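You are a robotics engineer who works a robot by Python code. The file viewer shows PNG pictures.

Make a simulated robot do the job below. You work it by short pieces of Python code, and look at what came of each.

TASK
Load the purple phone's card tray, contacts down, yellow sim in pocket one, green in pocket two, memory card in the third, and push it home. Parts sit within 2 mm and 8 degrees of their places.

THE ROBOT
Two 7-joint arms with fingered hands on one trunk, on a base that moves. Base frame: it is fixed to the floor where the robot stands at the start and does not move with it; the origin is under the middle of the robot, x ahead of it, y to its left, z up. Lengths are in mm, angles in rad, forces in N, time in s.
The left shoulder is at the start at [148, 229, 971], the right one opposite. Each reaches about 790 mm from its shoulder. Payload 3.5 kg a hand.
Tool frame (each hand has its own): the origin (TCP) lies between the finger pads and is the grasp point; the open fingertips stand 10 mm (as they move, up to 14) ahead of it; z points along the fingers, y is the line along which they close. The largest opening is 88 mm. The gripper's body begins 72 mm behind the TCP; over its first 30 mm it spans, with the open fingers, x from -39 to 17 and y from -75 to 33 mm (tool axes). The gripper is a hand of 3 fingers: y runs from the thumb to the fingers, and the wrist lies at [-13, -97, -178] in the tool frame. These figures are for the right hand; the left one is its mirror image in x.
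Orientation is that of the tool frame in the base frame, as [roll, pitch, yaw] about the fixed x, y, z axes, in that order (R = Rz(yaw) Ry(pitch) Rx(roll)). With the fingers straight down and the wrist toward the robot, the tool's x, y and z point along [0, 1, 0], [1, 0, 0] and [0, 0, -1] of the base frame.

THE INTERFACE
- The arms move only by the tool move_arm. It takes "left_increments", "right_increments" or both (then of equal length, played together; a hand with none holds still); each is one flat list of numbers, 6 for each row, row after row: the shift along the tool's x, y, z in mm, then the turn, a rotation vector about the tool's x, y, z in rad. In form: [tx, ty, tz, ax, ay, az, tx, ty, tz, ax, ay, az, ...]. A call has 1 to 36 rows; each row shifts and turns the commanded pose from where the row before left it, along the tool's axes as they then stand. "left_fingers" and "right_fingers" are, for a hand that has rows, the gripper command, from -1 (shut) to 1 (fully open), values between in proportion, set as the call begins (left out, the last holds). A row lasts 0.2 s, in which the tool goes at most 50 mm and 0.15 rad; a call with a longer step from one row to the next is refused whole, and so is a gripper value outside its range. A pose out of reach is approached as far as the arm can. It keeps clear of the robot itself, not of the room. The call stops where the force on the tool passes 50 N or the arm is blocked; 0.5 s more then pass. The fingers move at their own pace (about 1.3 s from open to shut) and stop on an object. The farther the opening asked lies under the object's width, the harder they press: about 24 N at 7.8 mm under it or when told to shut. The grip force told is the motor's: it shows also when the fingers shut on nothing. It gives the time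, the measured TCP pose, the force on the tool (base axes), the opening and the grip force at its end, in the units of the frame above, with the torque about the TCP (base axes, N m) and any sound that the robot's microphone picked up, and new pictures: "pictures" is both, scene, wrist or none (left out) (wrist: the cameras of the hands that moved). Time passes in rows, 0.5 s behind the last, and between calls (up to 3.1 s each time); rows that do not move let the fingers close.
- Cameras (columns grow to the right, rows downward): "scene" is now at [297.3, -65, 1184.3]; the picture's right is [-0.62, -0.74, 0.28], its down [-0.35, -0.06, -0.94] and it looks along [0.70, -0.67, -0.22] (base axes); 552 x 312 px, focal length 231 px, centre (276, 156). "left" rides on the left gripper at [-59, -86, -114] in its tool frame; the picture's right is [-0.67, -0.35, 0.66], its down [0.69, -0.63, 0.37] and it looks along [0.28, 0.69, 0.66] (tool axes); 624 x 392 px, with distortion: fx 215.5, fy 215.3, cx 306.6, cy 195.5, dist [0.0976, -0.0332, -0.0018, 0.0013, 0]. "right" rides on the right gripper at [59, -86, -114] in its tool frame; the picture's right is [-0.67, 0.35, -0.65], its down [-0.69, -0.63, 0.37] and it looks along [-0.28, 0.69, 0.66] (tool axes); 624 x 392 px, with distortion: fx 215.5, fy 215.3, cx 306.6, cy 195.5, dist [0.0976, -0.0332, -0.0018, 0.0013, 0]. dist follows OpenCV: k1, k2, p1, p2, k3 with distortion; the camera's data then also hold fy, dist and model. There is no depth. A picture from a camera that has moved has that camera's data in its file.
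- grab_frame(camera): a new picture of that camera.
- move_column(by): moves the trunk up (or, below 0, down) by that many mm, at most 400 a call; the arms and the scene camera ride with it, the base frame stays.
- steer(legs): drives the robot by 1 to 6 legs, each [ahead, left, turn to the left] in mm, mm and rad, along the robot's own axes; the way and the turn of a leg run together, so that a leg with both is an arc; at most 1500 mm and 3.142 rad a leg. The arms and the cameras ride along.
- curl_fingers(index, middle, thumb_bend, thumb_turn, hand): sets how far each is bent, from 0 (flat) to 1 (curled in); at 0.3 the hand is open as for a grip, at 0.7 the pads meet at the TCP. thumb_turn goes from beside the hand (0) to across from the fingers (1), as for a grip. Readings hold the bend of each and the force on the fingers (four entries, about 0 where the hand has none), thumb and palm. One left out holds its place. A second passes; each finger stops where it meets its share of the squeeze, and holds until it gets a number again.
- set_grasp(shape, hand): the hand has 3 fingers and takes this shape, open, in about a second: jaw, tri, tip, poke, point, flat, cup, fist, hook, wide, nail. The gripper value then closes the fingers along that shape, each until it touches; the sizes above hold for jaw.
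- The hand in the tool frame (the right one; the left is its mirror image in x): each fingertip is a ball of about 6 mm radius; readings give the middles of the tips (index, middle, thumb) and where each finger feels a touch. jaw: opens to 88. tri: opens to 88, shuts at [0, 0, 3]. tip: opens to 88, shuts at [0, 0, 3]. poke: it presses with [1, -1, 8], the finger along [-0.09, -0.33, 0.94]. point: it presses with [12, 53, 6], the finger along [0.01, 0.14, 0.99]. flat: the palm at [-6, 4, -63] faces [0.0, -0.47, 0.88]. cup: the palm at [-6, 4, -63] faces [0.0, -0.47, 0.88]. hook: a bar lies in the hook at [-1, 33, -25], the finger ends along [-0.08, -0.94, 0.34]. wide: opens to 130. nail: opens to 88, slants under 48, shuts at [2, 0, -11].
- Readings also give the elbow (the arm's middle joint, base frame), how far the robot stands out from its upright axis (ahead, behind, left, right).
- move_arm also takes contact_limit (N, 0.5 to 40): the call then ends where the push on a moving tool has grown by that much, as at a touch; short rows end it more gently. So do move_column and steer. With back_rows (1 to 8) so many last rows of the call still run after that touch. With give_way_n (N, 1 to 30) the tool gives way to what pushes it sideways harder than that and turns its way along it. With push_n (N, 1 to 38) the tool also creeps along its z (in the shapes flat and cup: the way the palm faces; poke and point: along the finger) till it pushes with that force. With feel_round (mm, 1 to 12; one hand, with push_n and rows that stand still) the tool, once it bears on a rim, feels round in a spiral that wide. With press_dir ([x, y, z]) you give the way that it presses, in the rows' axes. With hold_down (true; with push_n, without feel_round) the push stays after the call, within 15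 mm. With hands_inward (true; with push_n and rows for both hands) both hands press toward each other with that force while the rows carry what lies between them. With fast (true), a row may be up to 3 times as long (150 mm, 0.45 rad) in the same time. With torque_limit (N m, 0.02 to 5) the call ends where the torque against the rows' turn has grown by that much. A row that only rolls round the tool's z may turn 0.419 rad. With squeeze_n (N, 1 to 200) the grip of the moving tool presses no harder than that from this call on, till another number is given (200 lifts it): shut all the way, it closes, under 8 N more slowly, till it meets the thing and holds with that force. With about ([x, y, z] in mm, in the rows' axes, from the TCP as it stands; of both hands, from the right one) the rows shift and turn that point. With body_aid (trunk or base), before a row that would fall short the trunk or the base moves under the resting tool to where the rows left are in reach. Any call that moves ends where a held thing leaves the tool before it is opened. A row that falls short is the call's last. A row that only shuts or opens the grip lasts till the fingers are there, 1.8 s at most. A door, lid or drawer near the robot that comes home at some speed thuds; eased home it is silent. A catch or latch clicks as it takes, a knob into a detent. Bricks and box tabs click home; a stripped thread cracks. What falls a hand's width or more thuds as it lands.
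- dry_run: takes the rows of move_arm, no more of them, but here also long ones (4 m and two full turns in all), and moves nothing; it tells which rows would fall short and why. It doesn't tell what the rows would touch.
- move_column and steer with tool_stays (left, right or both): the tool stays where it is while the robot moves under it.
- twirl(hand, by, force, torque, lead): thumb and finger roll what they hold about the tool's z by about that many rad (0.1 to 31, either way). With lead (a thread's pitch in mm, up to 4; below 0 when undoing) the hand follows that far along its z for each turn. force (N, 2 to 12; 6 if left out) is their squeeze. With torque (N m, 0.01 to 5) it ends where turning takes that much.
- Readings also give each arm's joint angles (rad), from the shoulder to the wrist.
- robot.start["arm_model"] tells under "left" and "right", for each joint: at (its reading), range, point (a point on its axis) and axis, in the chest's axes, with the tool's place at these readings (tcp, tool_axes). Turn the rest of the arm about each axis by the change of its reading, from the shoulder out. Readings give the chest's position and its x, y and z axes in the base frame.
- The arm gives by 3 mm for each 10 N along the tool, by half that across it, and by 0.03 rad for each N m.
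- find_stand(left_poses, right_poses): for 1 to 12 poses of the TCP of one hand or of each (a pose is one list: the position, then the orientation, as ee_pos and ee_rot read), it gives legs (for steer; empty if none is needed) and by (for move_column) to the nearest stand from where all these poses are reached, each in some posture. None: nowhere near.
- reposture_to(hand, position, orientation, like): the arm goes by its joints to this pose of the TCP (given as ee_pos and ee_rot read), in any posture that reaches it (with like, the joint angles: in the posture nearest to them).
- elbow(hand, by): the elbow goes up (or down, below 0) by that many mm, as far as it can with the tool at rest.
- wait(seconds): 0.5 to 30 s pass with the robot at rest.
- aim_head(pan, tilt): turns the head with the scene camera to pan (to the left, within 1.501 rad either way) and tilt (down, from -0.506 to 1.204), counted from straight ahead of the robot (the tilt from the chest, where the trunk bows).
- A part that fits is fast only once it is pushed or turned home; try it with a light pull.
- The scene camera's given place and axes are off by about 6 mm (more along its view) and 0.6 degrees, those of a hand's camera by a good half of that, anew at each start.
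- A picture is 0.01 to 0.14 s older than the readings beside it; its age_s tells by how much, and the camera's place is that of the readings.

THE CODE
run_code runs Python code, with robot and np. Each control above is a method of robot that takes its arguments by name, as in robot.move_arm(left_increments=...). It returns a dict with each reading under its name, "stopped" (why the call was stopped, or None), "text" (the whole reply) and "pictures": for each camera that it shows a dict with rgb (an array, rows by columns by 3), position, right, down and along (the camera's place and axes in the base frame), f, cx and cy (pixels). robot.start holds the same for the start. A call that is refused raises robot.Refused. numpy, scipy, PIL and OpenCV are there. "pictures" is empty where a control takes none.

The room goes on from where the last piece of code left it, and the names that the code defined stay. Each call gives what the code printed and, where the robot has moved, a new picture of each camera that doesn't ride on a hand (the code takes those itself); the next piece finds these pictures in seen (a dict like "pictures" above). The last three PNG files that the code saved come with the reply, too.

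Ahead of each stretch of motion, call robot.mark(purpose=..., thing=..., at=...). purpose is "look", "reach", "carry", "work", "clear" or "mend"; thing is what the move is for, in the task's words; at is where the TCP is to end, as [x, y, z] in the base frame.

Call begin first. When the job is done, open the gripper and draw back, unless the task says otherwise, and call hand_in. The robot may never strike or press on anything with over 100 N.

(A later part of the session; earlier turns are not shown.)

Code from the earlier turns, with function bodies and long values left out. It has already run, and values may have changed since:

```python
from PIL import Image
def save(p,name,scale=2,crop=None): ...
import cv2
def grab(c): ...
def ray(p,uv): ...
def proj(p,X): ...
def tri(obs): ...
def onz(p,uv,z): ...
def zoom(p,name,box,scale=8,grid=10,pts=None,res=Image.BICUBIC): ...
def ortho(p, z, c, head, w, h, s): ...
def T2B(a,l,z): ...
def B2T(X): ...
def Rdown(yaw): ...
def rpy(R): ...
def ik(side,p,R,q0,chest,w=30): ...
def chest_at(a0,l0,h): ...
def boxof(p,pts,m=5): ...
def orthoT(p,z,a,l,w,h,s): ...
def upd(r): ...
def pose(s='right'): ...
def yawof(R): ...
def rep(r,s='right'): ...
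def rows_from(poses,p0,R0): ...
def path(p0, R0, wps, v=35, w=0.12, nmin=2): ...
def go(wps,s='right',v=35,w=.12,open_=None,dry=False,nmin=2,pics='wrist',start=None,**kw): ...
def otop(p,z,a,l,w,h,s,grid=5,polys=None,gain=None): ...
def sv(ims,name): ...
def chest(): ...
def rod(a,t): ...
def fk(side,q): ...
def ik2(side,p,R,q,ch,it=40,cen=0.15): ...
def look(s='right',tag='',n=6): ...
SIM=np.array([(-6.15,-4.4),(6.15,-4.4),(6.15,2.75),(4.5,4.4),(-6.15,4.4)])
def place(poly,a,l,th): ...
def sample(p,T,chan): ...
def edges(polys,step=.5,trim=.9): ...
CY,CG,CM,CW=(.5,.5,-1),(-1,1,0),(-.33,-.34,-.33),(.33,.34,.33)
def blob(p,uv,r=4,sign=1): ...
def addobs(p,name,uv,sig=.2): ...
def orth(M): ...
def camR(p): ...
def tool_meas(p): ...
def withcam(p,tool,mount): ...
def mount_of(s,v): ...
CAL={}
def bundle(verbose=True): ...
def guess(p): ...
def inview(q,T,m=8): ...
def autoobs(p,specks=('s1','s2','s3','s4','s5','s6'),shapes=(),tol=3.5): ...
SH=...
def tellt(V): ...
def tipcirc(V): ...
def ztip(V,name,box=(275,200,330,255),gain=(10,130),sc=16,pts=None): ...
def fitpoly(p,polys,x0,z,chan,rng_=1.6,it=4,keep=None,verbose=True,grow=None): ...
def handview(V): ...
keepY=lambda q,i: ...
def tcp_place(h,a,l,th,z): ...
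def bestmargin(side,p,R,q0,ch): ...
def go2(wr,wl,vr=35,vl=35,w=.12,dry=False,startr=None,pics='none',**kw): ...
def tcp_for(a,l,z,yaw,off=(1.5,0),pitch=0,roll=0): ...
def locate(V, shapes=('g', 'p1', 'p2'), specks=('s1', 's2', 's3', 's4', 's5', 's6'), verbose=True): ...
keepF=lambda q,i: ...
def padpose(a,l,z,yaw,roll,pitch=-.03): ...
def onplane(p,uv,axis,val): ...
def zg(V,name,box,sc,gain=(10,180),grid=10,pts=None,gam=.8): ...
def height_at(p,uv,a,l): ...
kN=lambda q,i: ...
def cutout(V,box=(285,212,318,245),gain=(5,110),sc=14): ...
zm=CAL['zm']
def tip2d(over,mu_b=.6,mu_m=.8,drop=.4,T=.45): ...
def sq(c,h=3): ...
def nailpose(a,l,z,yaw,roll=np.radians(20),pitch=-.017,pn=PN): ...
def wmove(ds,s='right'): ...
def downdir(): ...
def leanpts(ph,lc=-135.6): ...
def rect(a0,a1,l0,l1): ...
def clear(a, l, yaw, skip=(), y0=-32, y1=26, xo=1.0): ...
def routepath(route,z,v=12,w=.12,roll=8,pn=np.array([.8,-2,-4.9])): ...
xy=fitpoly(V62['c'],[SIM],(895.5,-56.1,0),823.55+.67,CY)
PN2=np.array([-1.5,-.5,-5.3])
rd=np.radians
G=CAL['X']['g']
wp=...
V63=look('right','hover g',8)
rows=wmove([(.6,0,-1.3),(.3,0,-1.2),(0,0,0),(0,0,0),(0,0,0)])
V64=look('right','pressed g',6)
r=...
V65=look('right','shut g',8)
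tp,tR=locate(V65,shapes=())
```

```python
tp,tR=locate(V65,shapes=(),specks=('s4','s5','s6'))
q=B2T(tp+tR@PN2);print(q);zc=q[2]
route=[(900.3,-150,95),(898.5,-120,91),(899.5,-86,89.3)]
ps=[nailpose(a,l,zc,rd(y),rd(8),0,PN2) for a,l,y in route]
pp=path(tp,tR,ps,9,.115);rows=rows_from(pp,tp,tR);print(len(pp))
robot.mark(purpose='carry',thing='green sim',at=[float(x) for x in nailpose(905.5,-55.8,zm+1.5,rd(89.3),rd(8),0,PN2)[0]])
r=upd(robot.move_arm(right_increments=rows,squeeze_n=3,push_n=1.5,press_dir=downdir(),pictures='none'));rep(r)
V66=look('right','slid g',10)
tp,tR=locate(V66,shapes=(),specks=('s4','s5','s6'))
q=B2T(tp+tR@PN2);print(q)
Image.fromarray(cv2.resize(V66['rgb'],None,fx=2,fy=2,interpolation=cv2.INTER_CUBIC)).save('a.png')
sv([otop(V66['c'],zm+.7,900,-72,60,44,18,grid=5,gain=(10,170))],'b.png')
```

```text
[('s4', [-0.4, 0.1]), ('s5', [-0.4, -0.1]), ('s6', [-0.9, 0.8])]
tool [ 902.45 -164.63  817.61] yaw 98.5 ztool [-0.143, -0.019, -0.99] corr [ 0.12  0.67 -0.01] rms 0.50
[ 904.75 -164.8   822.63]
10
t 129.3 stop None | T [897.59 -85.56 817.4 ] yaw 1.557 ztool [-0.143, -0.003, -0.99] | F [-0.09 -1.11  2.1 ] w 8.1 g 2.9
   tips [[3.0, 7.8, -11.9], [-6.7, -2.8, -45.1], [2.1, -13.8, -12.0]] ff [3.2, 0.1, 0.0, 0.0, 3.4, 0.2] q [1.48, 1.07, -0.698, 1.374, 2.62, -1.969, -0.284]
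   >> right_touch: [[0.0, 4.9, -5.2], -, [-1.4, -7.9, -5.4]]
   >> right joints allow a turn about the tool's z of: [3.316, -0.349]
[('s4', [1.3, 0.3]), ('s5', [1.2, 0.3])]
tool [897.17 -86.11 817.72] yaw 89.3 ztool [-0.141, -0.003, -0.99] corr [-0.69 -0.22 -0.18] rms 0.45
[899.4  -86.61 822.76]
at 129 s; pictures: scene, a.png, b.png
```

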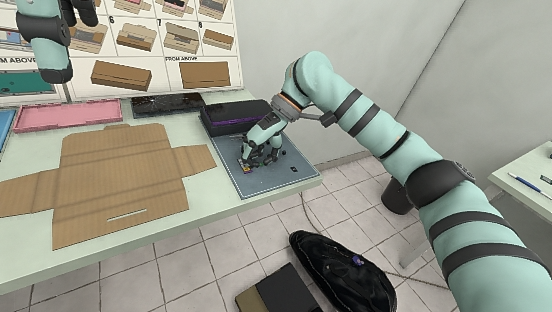

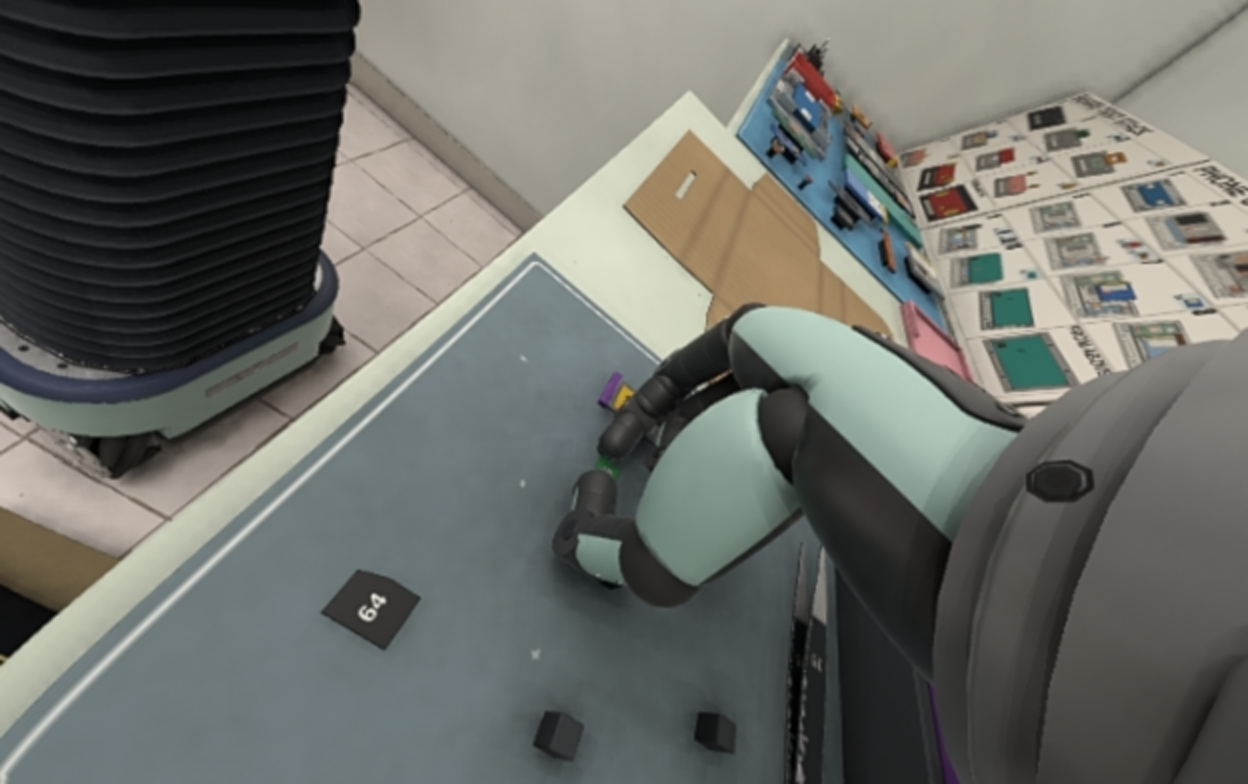

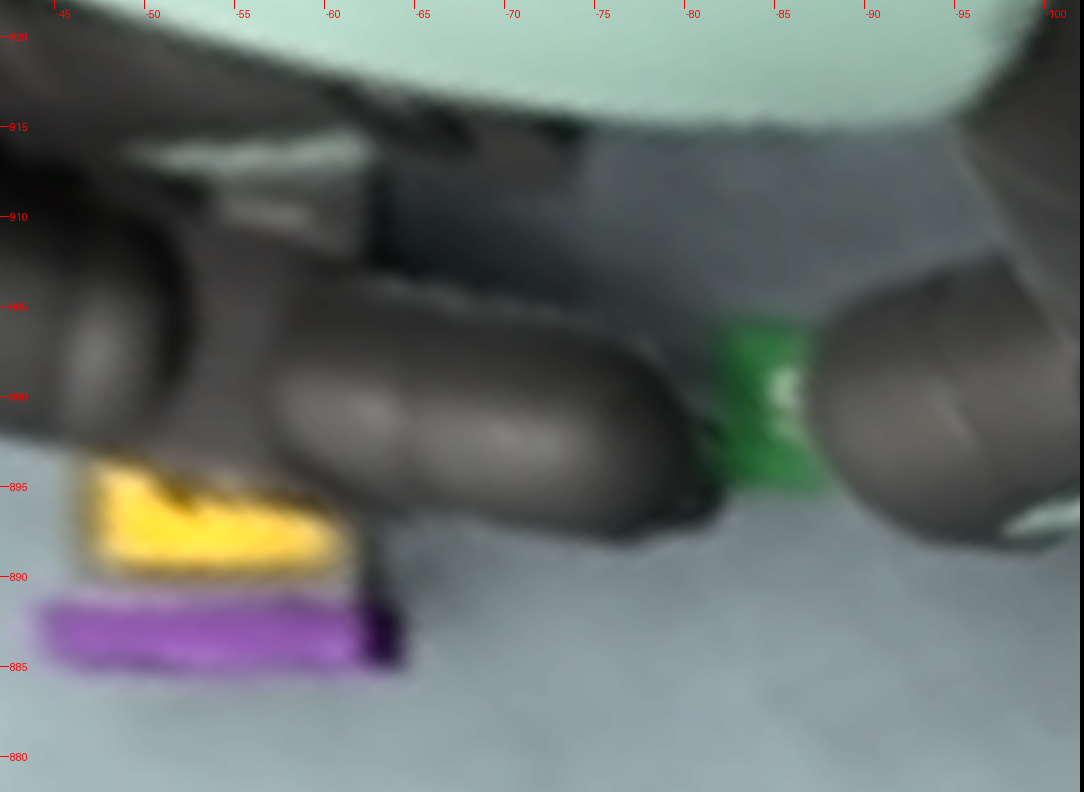

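```python
tp,tR=locate(V66,shapes=('m',),specks=('s3','s4','s5','s6'))
q=B2T(tp+tR@PN2);print(q)
xg=fitpoly(V66['c'],[SIM],(899.5,-88.1,0),zm+.75,CG,keep=lambda q,i:(q[0]<-6 and q[1]>-1.5) or (abs(q[1])>4.2 and -5.8<q[0]<-2),grow=.05)
xy2=fitpoly(V66['c'],[SIM],(895,-55,0),824.25,CY,keep=lambda q,i:(q[0]<-6 and q[1]<0) or (q[1]<-4.2) or (q[0]>6 and q[1]<-2.8),grow=-.1)
sv([otop(V66['c'],zm+.75,899,-86,20,24,24,grid=2,polys=[place(SIM,*xg[:3])],gain=(10,150)),otop(V66['c'],824.25,893,-55,28,24,24,grid=2,polys=[place(SIM,*xy2[:3])],gain=(10,220))],'b.png')
```

```text
[('s3', [1.5, 0.6]), ('s4', [1.3, 0.3]), ('s5', [1.2, 0.3]), ('m', [0.8, 0.22])]
tool [897.1  -86.05 817.66] yaw 89.3 ztool [-0.141, -0.003, -0.99] corr [-0.76 -0.17 -0.24] rms 0.47
[899.33 -86.56 822.7 ]
fit a 899.05 l -88.32 th -3.53 deg grow 0.05  rms 0.04 n 24/24
fit a 894.55 l -54.74 th -0.81 deg grow -0.10  rms 0.11 n 31/31
at 129 s; pictures: b.png
```

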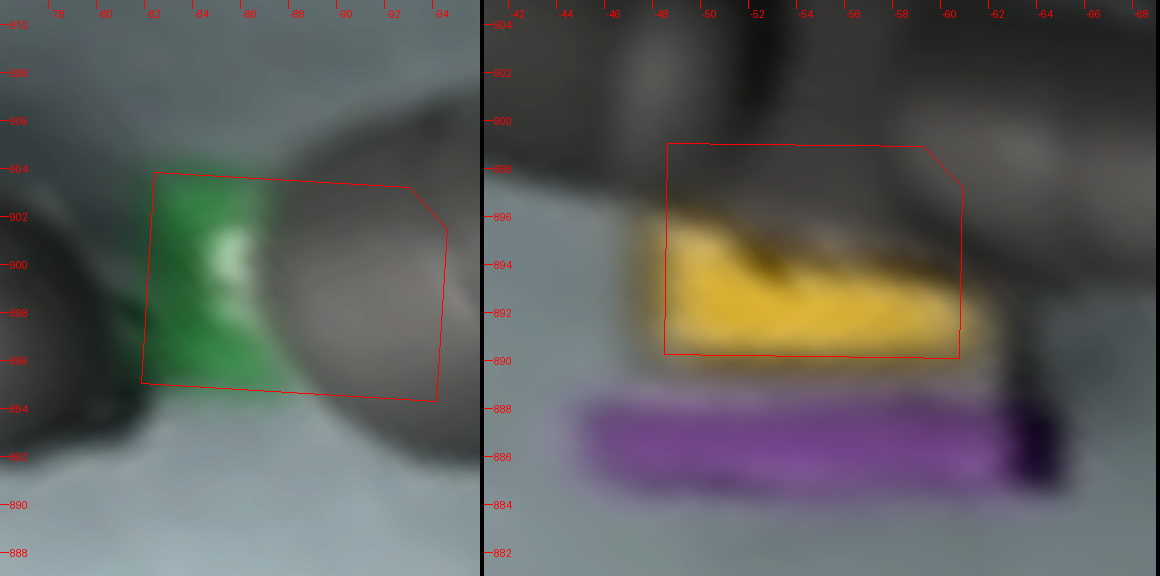

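```python
PG=tR.T@(T2B(xg[0],xg[1],zm)-tp);print(PG)
ws=[(899.05,-87.5,zm+3.3,89.3),(899.6,-76,zm+4.4,90),(903.5,-61,zm+4.1,91),(905.4,-55.3,zm+2.7,91.2)]
wp=[nailpose(a,l,z,rd(y),rd(8),0,PG) for a,l,z,y in ws]
r=go(wp,start=(tp,tR),v=8,w=.12,squeeze_n=2,pics='none')
V67=look('right','over p2',10)
tp,tR=locate(V67,shapes=('m',),specks=('s3','s4','s5','s6'))
q=B2T(tp+tR@PG);print(q)
Image.fromarray(cv2.resize(V67['rgb'][130:300,220:400],None,fx=5,fy=5,interpolation=cv2.INTER_CUBIC)).save('a.png')
sv([otop(V67['c'],z,902,-55,28,42,20,grid=2,gain=(10,170)) for z in (zm+1.4,q[2]+.75)],'b.png')
```

```text
[-1.25 -2.27 -5.3 ]
t 131.0 stop None | T [903.66 -53.17 821.7 ] yaw 1.591 ztool [-0.139, -0.0, -0.99] | F [-0.06  0.41  0.4 ] w 6.7 g 2.2
   tips [[3.0, 8.9, -9.8], [-7.1, -2.9, -43.6], [2.7, -11.9, -11.6]] ff [1.7, 0.0, 0.0, 0.0, 2.2, 0.0] q [1.527, 0.997, -0.719, 1.36, 2.592, -1.957, -0.264]
   >> right_touch: [[-0.7, 4.5, -5.3], -, [-0.1, -8.2, -5.1]]
   >> right joints allow a turn about the tool's z of: [3.316, -0.349]
[('s4', [-1.2, 1.2]), ('s5', [-0.7, 0.5])]
tool [903.59 -52.58 820.59] yaw 91.2 ztool [-0.138, -0.002, -0.99] corr [ 0.1   0.61 -0.02] rms 0.41
[905.6  -54.81 825.67]
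at 131 s; pictures: scene, a.png, b.png
```

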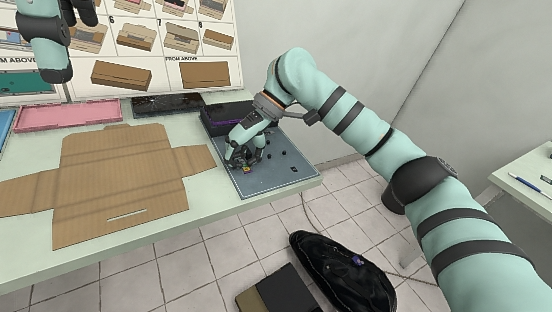

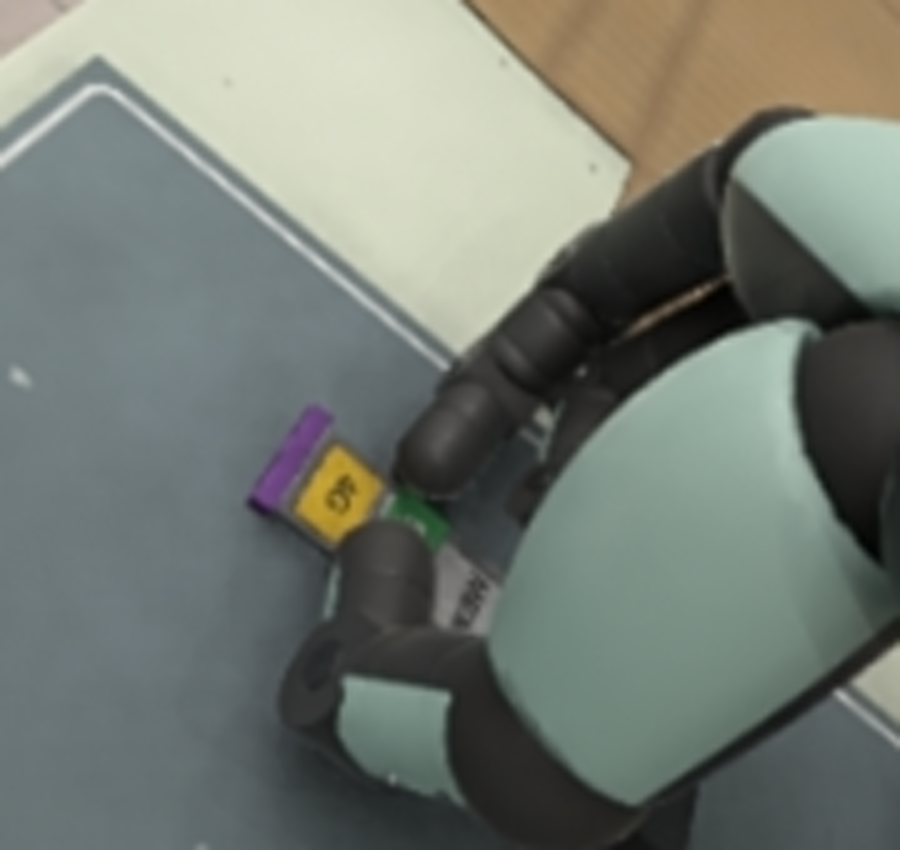

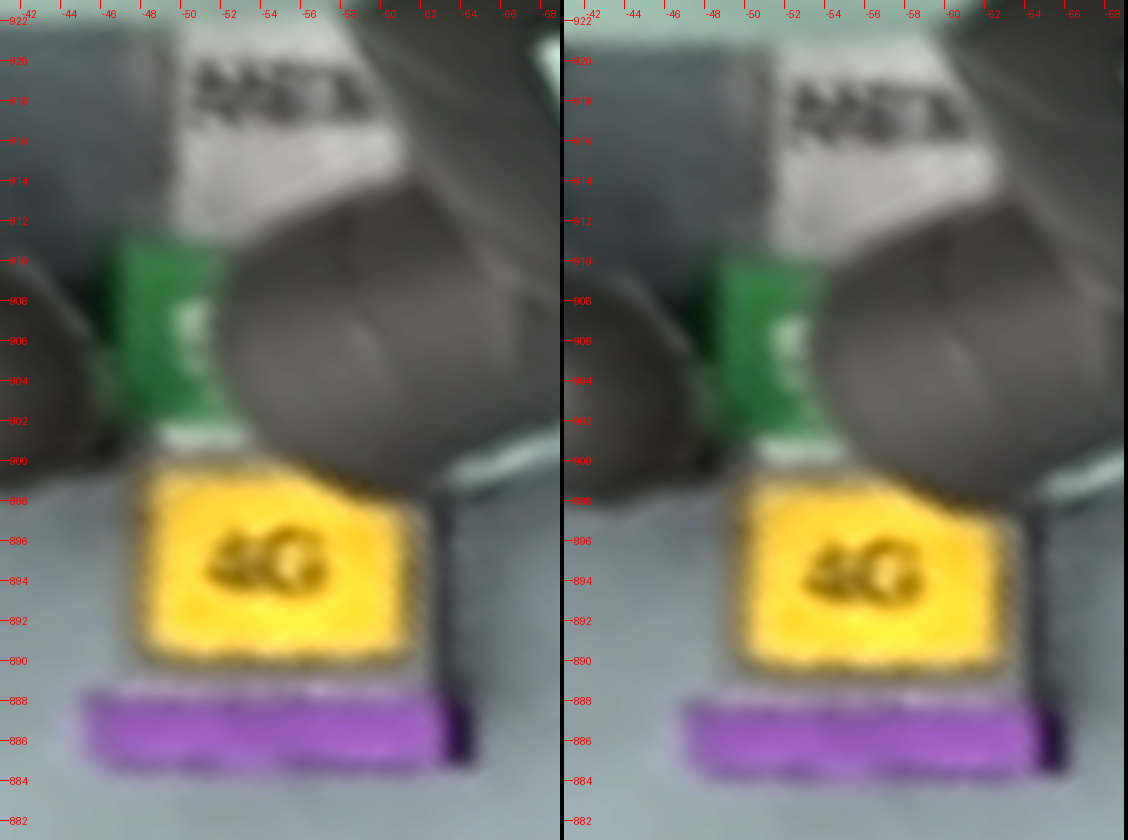

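```python
kg=lambda q,i:(q[0]<-6 and q[1]>-1.5) or (abs(q[1])>4.2 and -5.8<q[0]<-2)
xg=fitpoly(V67['c'],[SIM],(905.6,-54.75,0),q[2]+.7,CG,keep=kg,grow=.05)
ky=lambda q,i: not(q[1]>2 and q[0]>-1)
xy3=fitpoly(V67['c'],[SIM],(894.7,-54.7,0),824.25,CY,keep=ky)
xm=fitpoly(V67['c'],[SH['p3'][0]],(918.6,-55,0),823.3,CW,keep=lambda q,i:(q[0]<-5 and -5.5<q[1]<2.5),grow=.2) if 'p3' in SH else None
sv([otop(V67['c'],q[2]+.7,905,-53,20,24,24,grid=2,polys=[place(SIM,*xg[:3])],gain=(10,150)),otop(V67['c'],824.25,894,-55,24,24,24,grid=2,polys=[place(SIM,*xy3[:3])],gain=(10,220))],'b.png')
```

```text
fit a 905.32 l -54.69 th -2.15 deg grow 0.05  rms 0.09 n 24/24
fit a 894.73 l -54.92 th 0.38 deg grow 0.06  rms 0.06 n 56/56
fit a 918.80 l -54.92 th -0.57 deg grow 0.20  rms 0.10 n 16/16
at 131 s; pictures: b.png
```

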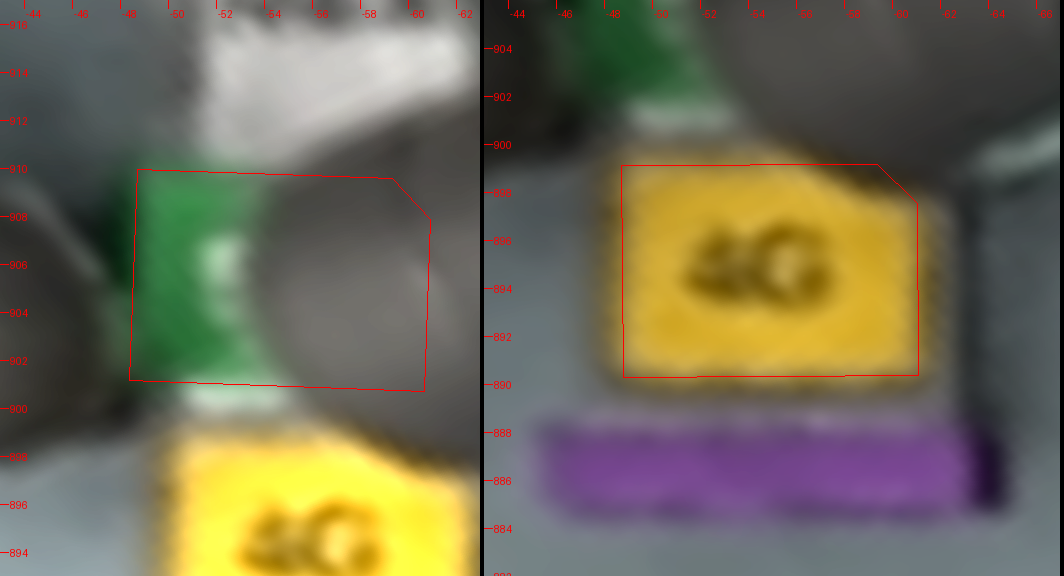

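```python
wp=[nailpose(q[0]-.2,q[1]-.25,q[2]-1.25,rd(92.2),rd(8),0,PG)]
rows=rows_from(wp,tp,tR)+[0]*6
r=upd(robot.move_arm(right_increments=rows,pictures='none'));rep(r)
V68=look('right','on p2',10)
tp,tR=locate(V68,shapes=(),specks=('s4','s5'))
q=B2T(tp+tR@PG);print(q)
xg=fitpoly(V68['c'],[SIM],(905.2,-54.9,0),q[2]+.7,CG,keep=kg,grow=.05)
xy3=fitpoly(V68['c'],[SIM],(894.7,-54.7,0),824.25,CY,keep=ky)
sv([otop(V68['c'],q[2]+.7,902,-55,28,42,20,grid=2,polys=[place(SIM,*xg[:3])],gain=(10,170))],'b.png')
```

```text
t 131.4 stop None | T [903.04 -52.99 821.3 ] yaw 1.609 ztool [-0.139, -0.001, -0.99] | F [ 0.41 -1.02  3.  ] w 6.9 g 1.8
   tips [[2.7, 9.2, -9.1], [-7.1, -2.9, -43.6], [2.7, -11.9, -11.6]] ff [2.2, 0.0, 0.1, 0.0, 5.4, 0.0] q [1.529, 0.991, -0.723, 1.353, 2.601, -1.969, -0.272]
   >> right_touch: [[-0.8, 4.3, -4.9], -, [-1.3, -9.1, -5.1]]
   >> right joints allow a turn about the tool's z of: [3.316, -0.349]
[('s4', [-1.3, 1.2]), ('s5', [-0.8, 0.1])]
tool [903.02 -52.5  820.62] yaw 92.1 ztool [-0.137, -0.002, -0.991] corr [ 0.19  0.67 -0.25] rms 0.56
[905.06 -54.71 825.69]
fit a 904.73 l -54.45 th -0.77 deg grow 0.05  rms 0.12 n 24/24
fit a 894.73 l -54.63 th 0.70 deg grow 0.09  rms 0.08 n 56/56
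at 131 s; pictures: scene, b.png
```

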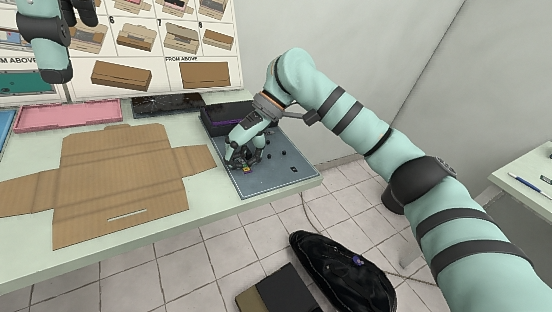

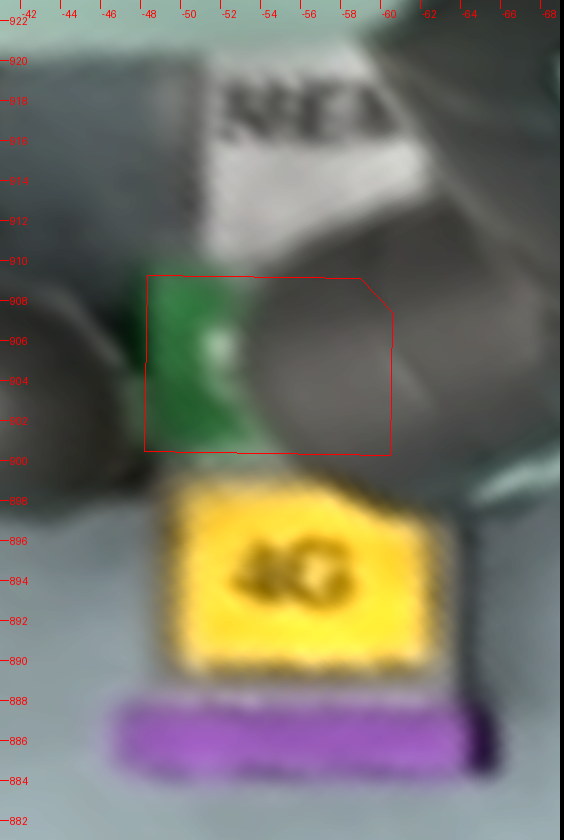

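```python
r=upd(robot.move_arm(right_increments=wmove([(.1,-.1,.8),(.15,-.35,.1)]),pictures='none'));rep(r)
robot.mark(purpose='clear',thing='green sim',at=[float(x) for x in tp+np.array([0,0,3.])])
r=upd(robot.move_arm(right_increments=wmove([(0,0,0),(0,0,0),(0,0,1.),(0,0,1.)]),right_fingers=20/44-1,pictures='none'));rep(r)
V69=look('right','released p2',12)
tp,tR=locate(V69,shapes=(),specks=('s4','s5'))
Image.fromarray(cv2.resize(V69['rgb'][130:300,220:400],None,fx=5,fy=5,interpolation=cv2.INTER_CUBIC)).save('a.png')
sv([otop(V69['c'],824.2,904,-55,30,46,20,grid=2,gain=(10,190))],'b.png')
```

```text
t 131.9 stop None | T [903.34 -53.19 821.3 ] yaw 1.610 ztool [-0.141, -0.003, -0.99] | F [-0.8   0.11  2.8 ] w 6.9 g 2.0
   tips [[2.7, 9.2, -9.1], [-7.1, -2.9, -43.6], [2.7, -11.9, -11.6]] ff [2.3, 0.1, 0.0, 0.0, 4.3, 0.1] q [1.531, 0.991, -0.723, 1.349, 2.602, -1.97, -0.274]
   >> right_touch: [[-0.2, 4.1, -5.4], -, [-0.9, -8.3, -5.6]]
   >> right joints allow a turn about the tool's z of: [3.316, -0.349]
t 133.9 stop None | T [904.34 -53.54 821.  ] yaw 1.610 ztool [-0.139, -0.003, -0.99] | F [0.35 0.46 0.4 ] w 20.8 g 0.0
   tips [[2.1, 15.6, -10.2], [-7.3, -3.3, -39.5], [1.8, -16.7, -10.6]] ff [0.0, 0.1, 0.2, 0.0, 0.1, 0.0] q [1.534, 0.991, -0.723, 1.346, 2.606, -1.974, -0.274]
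   >> right joints allow a turn about the tool's z of: [3.316, -0.349]
[('s4', [-1.2, 1.5]), ('s5', [-0.8, 0.9])]
tool [903.99 -53.25 820.89] yaw 92.2 ztool [-0.138, -0.004, -0.99] corr [-0.02  0.69  0.18] rms 0.43
at 134 s; pictures: scene, a.png, b.png
```

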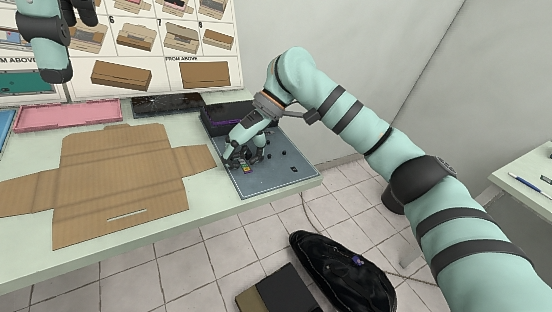

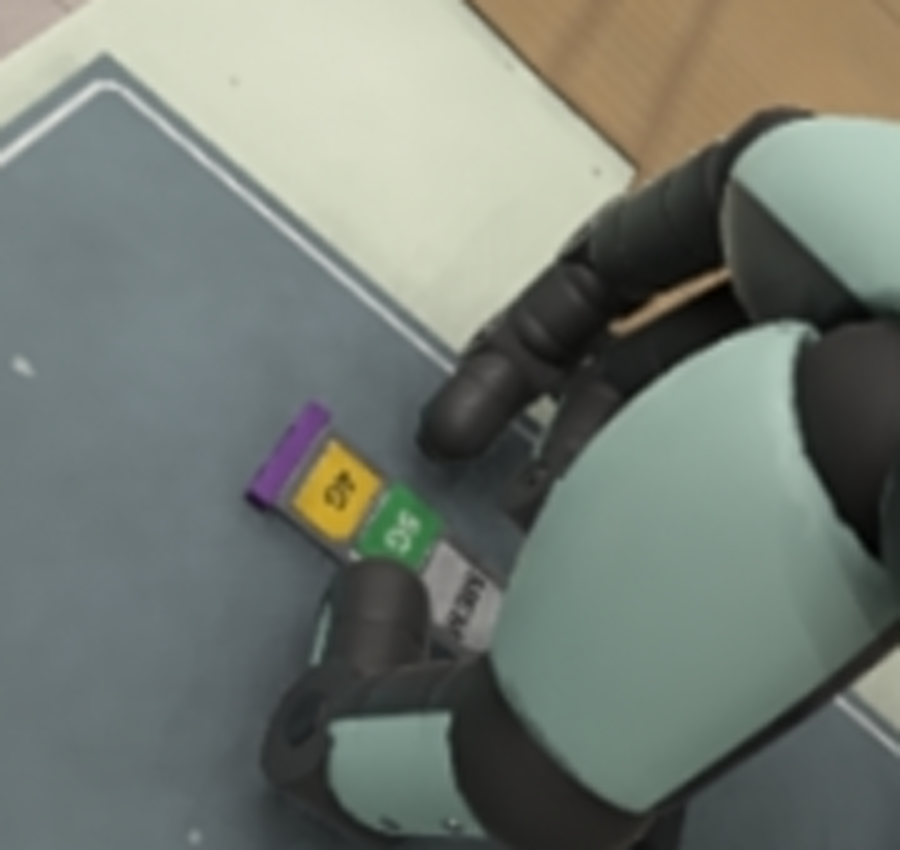

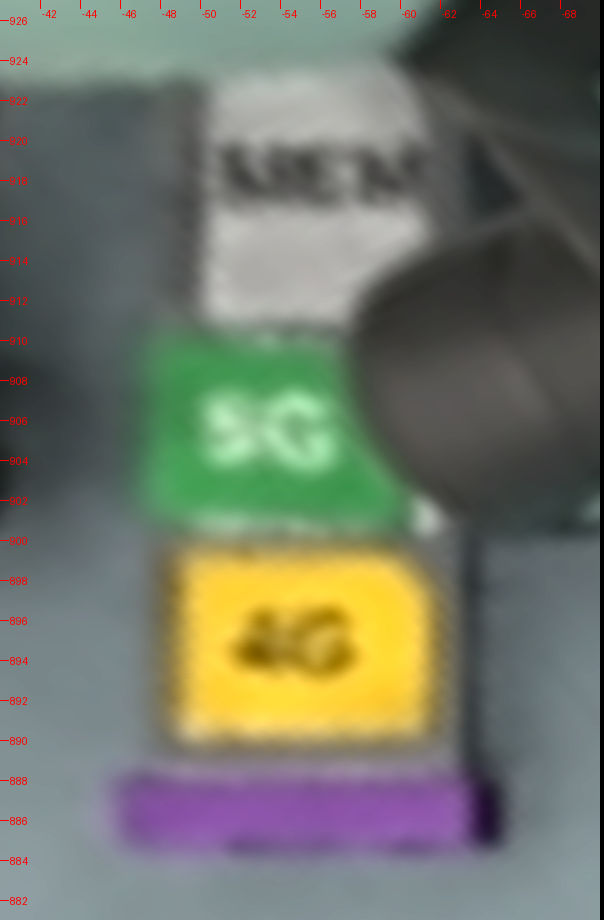

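```python
BI=np.array([2.4,15.6,-10.3])
print(B2T(tp+tR@BI))
wp=[nailpose(903.3,-41,zm+11.5,rd(92),rd(6),rd(3),BI),nailpose(905.2,-52.5,zm+11,rd(91),rd(3),rd(8),BI),nailpose(905.3,-53,zm+9,rd(91),rd(3),rd(8),BI)]
robot.mark(purpose='mend',thing='green sim',at=[float(x) for x in nailpose(905.3,-54.8,zm+7.4,rd(91),rd(3),rd(8),BI)[0]])
r=go(wp,start=(tp,tR),v=6,w=.08,pics='none')
V70=look('right','finger over g',10)
tp,tR=locate(V70,shapes=(),specks=('s4','s5'))
print(B2T(tp+tR@BI))
Image.fromarray(cv2.resize(V70['rgb'][130:300,220:400],None,fx=5,fy=5,interpolation=cv2.INTER_CUBIC)).save('a.png')
sv([otop(V70['c'],824.2,904,-55,30,46,20,grid=2,gain=(10,190))],'b.png')
```

```text
[902.43 -37.71 831.45]
t 135.3 stop None | T [907.28 -69.71 824.6 ] yaw 1.586 ztool [-0.046, -0.136, -0.99] | F [-0.78  0.33 -0.2 ] w 20.8 g 0.2
   tips [[2.1, 15.6, -10.2], [-7.3, -3.3, -39.5], [1.8, -16.7, -10.6]] ff [0.0, 0.0, 0.0, 0.0, 0.0, 0.1] q [1.555, 1.037, -0.74, 1.433, 2.485, -1.969, -0.241]
   >> right joints allow a turn about the tool's z of: [3.316, -0.349]
[('s4', [0.1, 0.3]), ('s5', [0.1, 0.2])]
tool [907.26 -69.99 824.58] yaw 90.9 ztool [-0.047, -0.137, -0.989] corr [-0.14  0.09 -0.05] rms 0.12
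[905.1  -53.15 832.75]
at 135 s; pictures: scene, a.png, b.png
```

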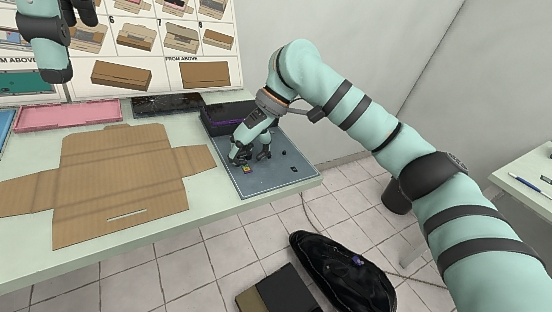

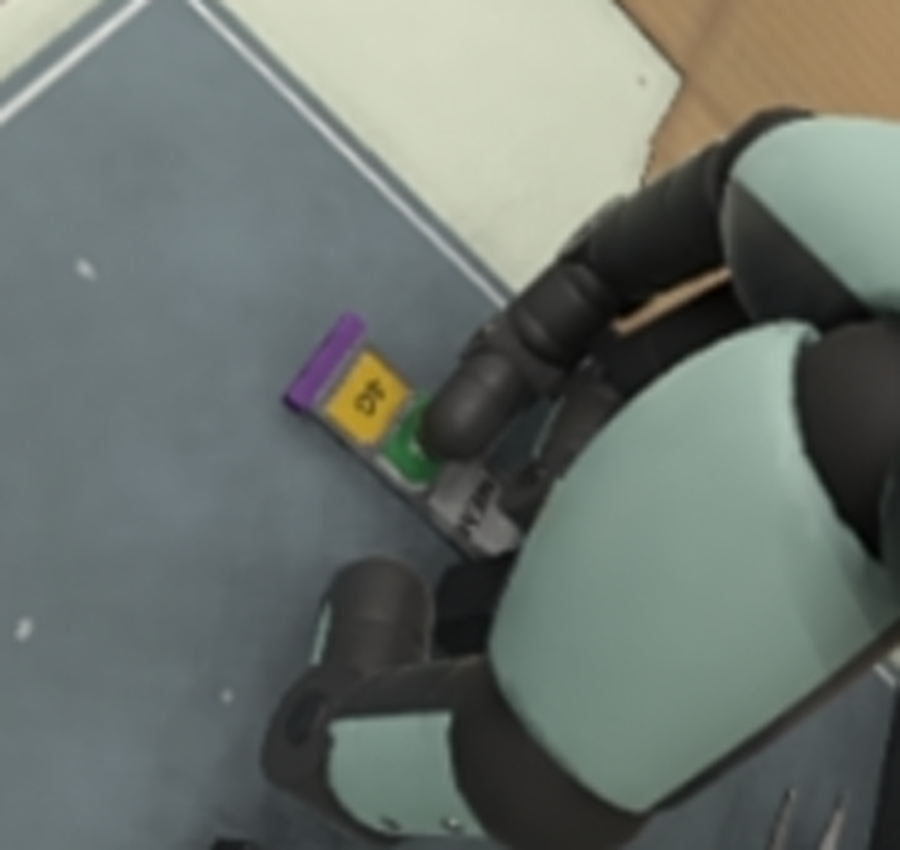

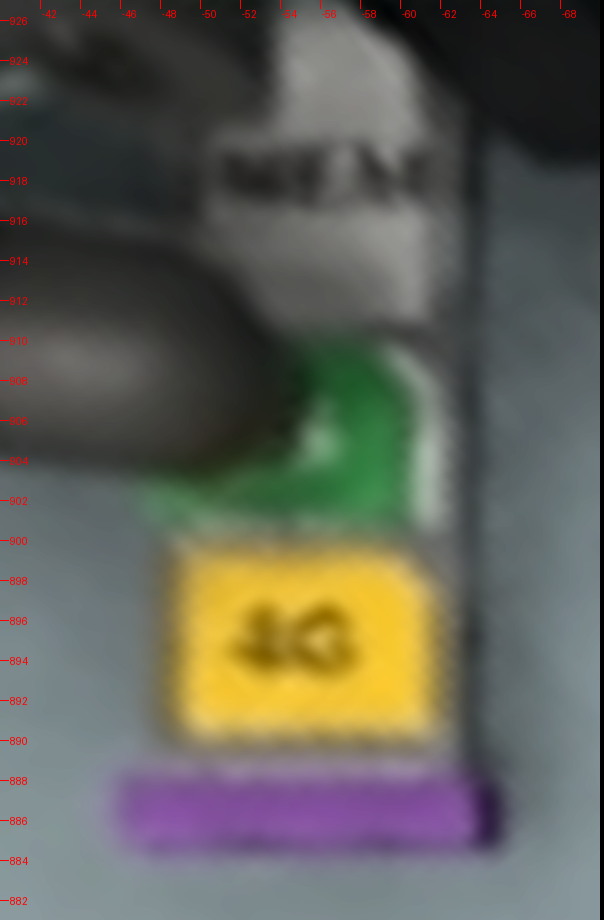

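```python
rows=wmove([(0,0,-1.2),(0,0,-.5),(0,0,0),(0,0,0),(-.1,-.6,0),(-.1,-.6,0),(0,-.6,0),(0,0,0)])
r=upd(robot.move_arm(right_increments=rows,push_n=1.5,press_dir=downdir(),pictures='none'));rep(r)
V71=look('right','dragged g',12)
tp,tR=locate(V71,shapes=(),specks=('s4','s5'))
print(B2T(tp+tR@BI))
sv([otop(V70['c'],824.2,904,-55,30,46,20,grid=2,gain=(10,190)),otop(V71['c'],824.2,904,-55,30,46,20,grid=2,gain=(10,190))],'b.png')
```

```text
t 137.3 stop None | T [906.67 -71.14 823.4 ] yaw 1.587 ztool [-0.048, -0.138, -0.989] | F [-0.17  0.15  1.8 ] w 20.4 g 0.0
   tips [[2.1, 15.6, -10.2], [-7.3, -3.3, -39.5], [2.5, -17.2, -11.8]] ff [2.2, 0.0, 0.0, 0.0, 0.0, 0.0] q [1.548, 1.038, -0.738, 1.431, 2.485, -1.967, -0.246]
   >> right_touch: [[3.9, 20.3, -5.6], -, -]
   >> right joints allow a turn about the tool's z of: [3.316, -0.349]
[('s4', [0.6, -0.6]), ('s5', [0.7, -0.7])]
tool [906.96 -71.59 822.33] yaw 90.9 ztool [-0.047, -0.137, -0.989] corr [ 0.   -0.38 -0.34] rms 0.34
[904.8  -54.75 830.52]
at 138 s; pictures: scene, b.png
```

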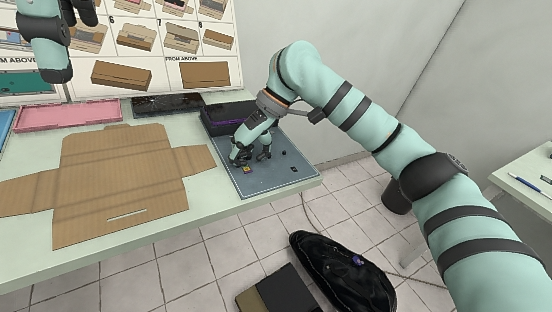

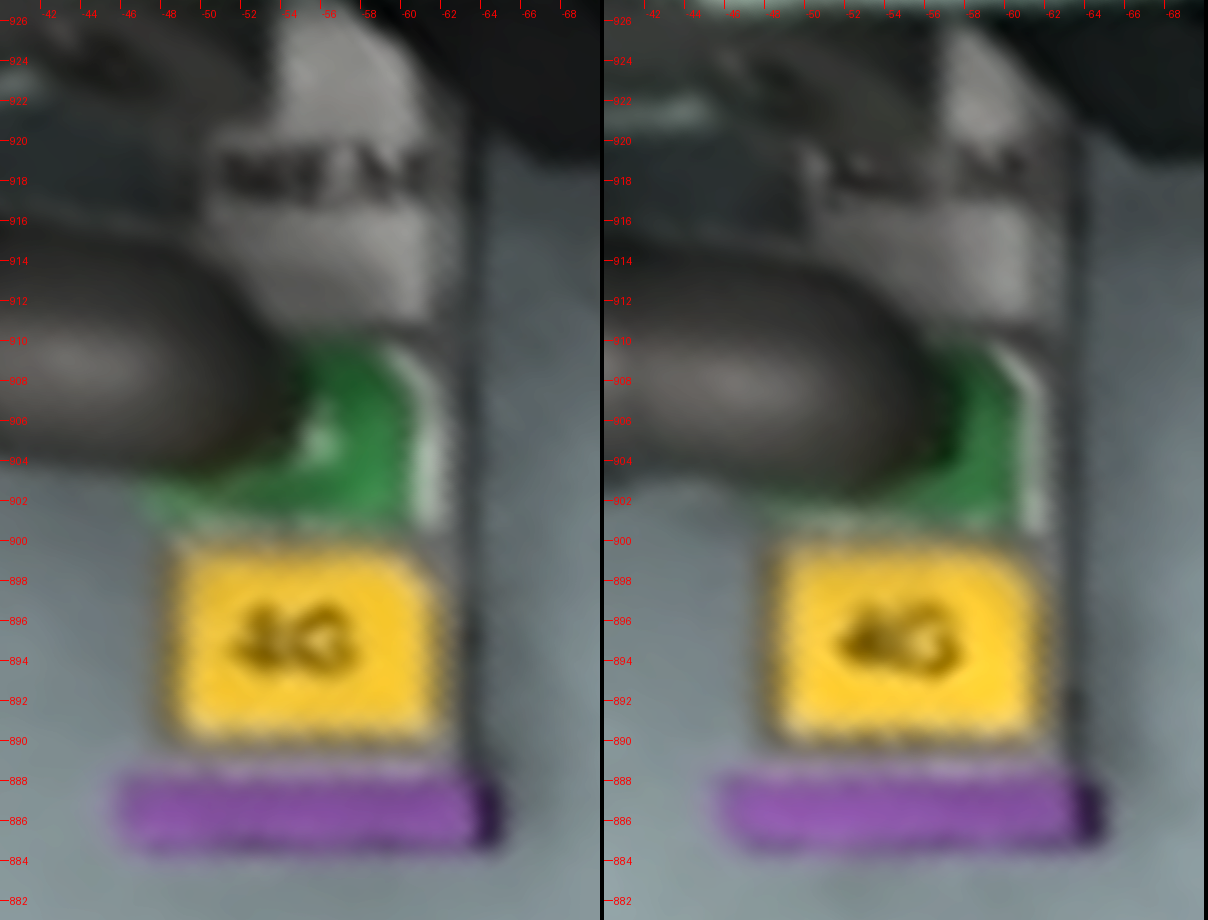

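```python
rows=wmove([(0,-.5,0),(0,-.5,0),(0,-.5,0),(0,0,0)])
r=upd(robot.move_arm(right_increments=rows,push_n=1.5,press_dir=downdir(),pictures='none'));rep(r)
V72=look('right','dragged g2',12)
tp,tR=locate(V72,shapes=(),specks=('s4','s5'))
print(B2T(tp+tR@BI))
sv([otop(V71['c'],824.2,904,-55,30,46,20,grid=2,gain=(10,190)),otop(V72['c'],824.2,904,-55,30,46,20,grid=2,gain=(10,190))],'b.png')
```

```text
t 139.3 stop None | T [908.01 -72.87 822.5 ] yaw 1.587 ztool [-0.048, -0.138, -0.989] | F [0.59 1.21 1.  ] w 19.9 g 0.0
   tips [[2.1, 15.6, -10.2], [-7.3, -3.3, -39.5], [2.5, -17.2, -11.8]] ff [1.3, 0.1, 0.0, 0.0, 0.1, 0.1] q [1.546, 1.038, -0.737, 1.429, 2.485, -1.969, -0.251]
   >> right_touch: [[3.2, 19.5, -4.8], -, -]
   >> right joints allow a turn about the tool's z of: [3.316, -0.349]
[('s4', [1.0, 0.9]), ('s5', [1.0, 0.3])]
tool [907.12 -73.31 822.34] yaw 90.9 ztool [-0.047, -0.137, -0.989] corr [-0.6   0.06 -0.37] rms 0.51
[904.96 -56.47 830.52]
at 140 s; pictures: scene, b.png
```

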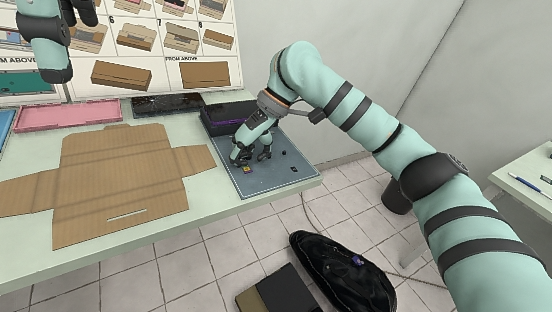

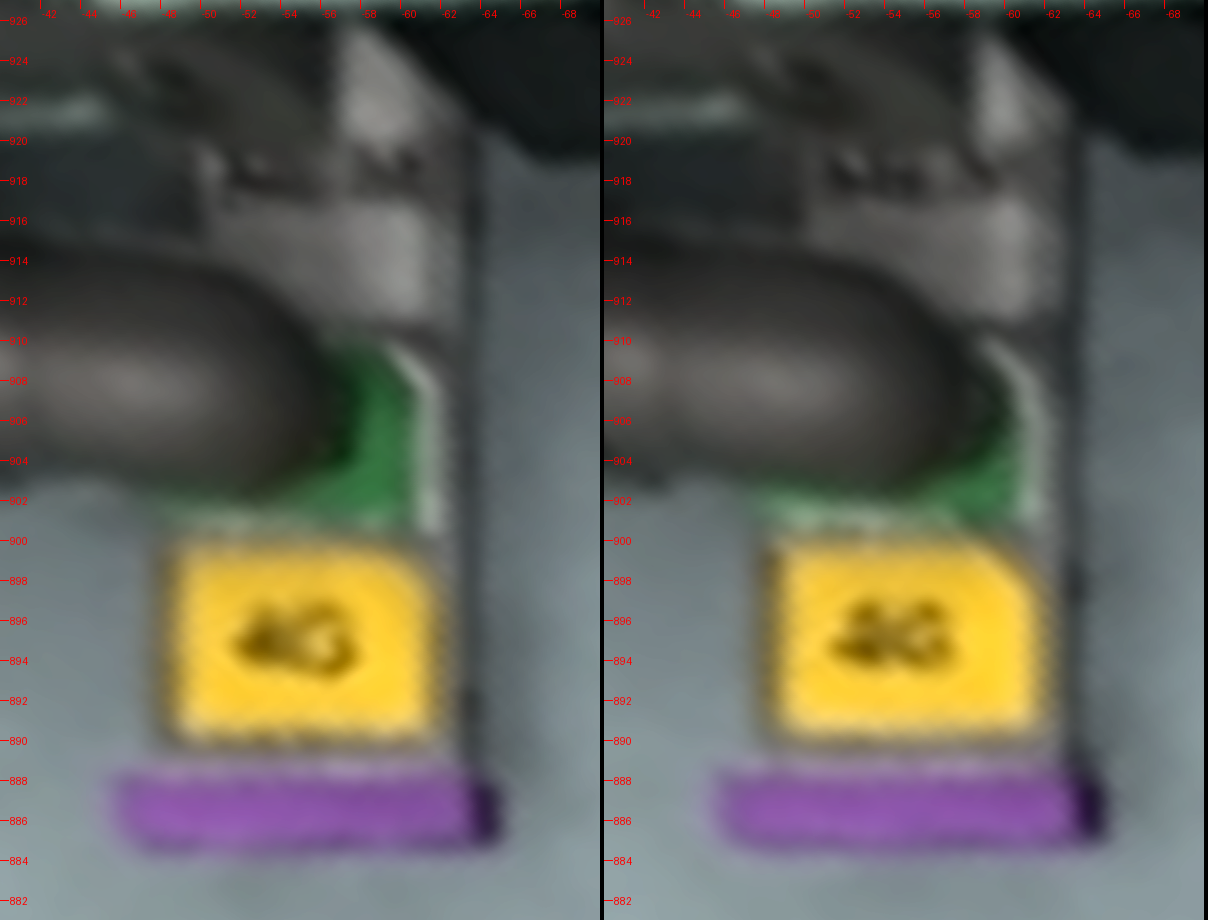

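```python
r=upd(robot.wait(seconds=1.0));rep(r);print(B2T(r.get('right_mean force',r['right_wrist_force'])));print(r['text'][-1200:])
kg2=lambda q,i: not(q[0]>1.5 and q[1]>-3.5)
xg=fitpoly(V69['c'],[SIM],(905.4,-53.8,0),824.6,CG,keep=kg2)
xy3=fitpoly(V69['c'],[SIM],(894.7,-55,0),824.25,CY)
kg3=lambda q,i: (q[0]>3 or q[1]<-4.2)
xg2=fitpoly(V70['c'],[SIM],(905.4,-53.8,0),824.4,CG,keep=kg3,grow=xg[3])
xy4=fitpoly(V70['c'],[SIM],(894.7,-55,0),824.25,CY)
sv([otop(V69['c'],824.4,902,-55,24,30,26,grid=2,gain=(10,190),polys=[place(SIM,*xg[:3]),place(SIM,*xy3[:3])]),otop(V70['c'],824.4,902,-55,24,30,26,grid=2,gain=(10,190),polys=[place(SIM,*xg2[:3]),place(SIM,*xy4[:3])])],'b.png')
```

```text
t 140.8 stop None | T [907.99 -73.09 822.1 ] yaw 1.587 ztool [-0.048, -0.138, -0.989] | F [-0.5  -0.09 -0.2 ] w 20.8 g 0.0
   tips [[1.6, 16.8, -11.2], [-7.3, -3.3, -39.5], [2.5, -17.2, -11.8]] ff [0.2, 0.1, 0.0, 0.0, 0.0, 0.1] q [1.546, 1.04, -0.737, 1.431, 2.484, -1.967, -0.251]
[ 0.09 -0.27  0.43]
an force: [-0.27, -0.15, -0.37]
left_wrist_torque: [0.0, -0.04, -0.01]
left_width: 87.3
left_grip_force: 0.0
left_shape: jaw
left_bend: [0.3, 0.3, 0.3, 0.97]
left_finger forces: [0.0, 0.0, 0.0, 0.0, 0.1, 0.1]
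left_fingertips: [[-4.9, 48.5, 2.0], [8.7, 50.3, 3.4], [0.0, -49.6, 1.5]]
left_joint angles: [2.8, 0.888, -1.456, 1.696, -2.009, 1.99, -2.388]
left_elbow: [787.5, 149.0, 1207.4]
right_ee_pos: [815.3, -406.3, 822.1]
right_ee_rot: [-3.004, -0.05, 2.769]
right_wrist_force: [-0.5, 0.1, -0.2]
right_mean force: [-0.02, -0.28, 0.43]
right_wrist_torque: [0.02, -0.01, 0.0]
right_width: 20.8
right_grip_force: 0.0
right_shape: nail
right_bend: [0.71, 0.94, 0.5, 1.0]
right_finger forces: [0.2, 0.1, 0.0, 0.0, 0.0, 0.1]
right_fingertips: [[1.6, 16.8, -11.2], [-7.3, -3.3, -39.5], [2.5, -17.2, -11.8]]
right_joint angles: [1.546, 1.04, -0.737, 1.431, 2.484, -1.967, -0.251]
right_elbow: [529.8, -506.4, 934.3]
trunk travel left (down, up): [-64.0, 391.0]
robot x, y, heading: [359.0, 34.7, -0.462]
stands out: [685.0, 246.0, 345.0, 486.0]
chest position: [441.1, -7.4, 964.6]
chest axes: [[0.8245, -0.4064, -0.3937], [0.4424, 0.8968, 0.0008], [0.3527, -0.1748, 0.9193]]
head pan, tilt: [-0.45, 0.351]
fit a 905.14 l -53.95 th -2.30 deg grow 0.08  rms 0.09 n 51/51
fit a 894.75 l -55.27 th -0.03 deg grow -0.00  rms 0.07 n 68/68
fit a 904.91 l -54.31 th 1.25 deg grow 0.08  rms 0.10 n 37/37
fit a 894.79 l -55.27 th -0.30 deg grow -0.00  rms 0.11 n 68/68
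at 141 s; pictures: scene, b.png
```

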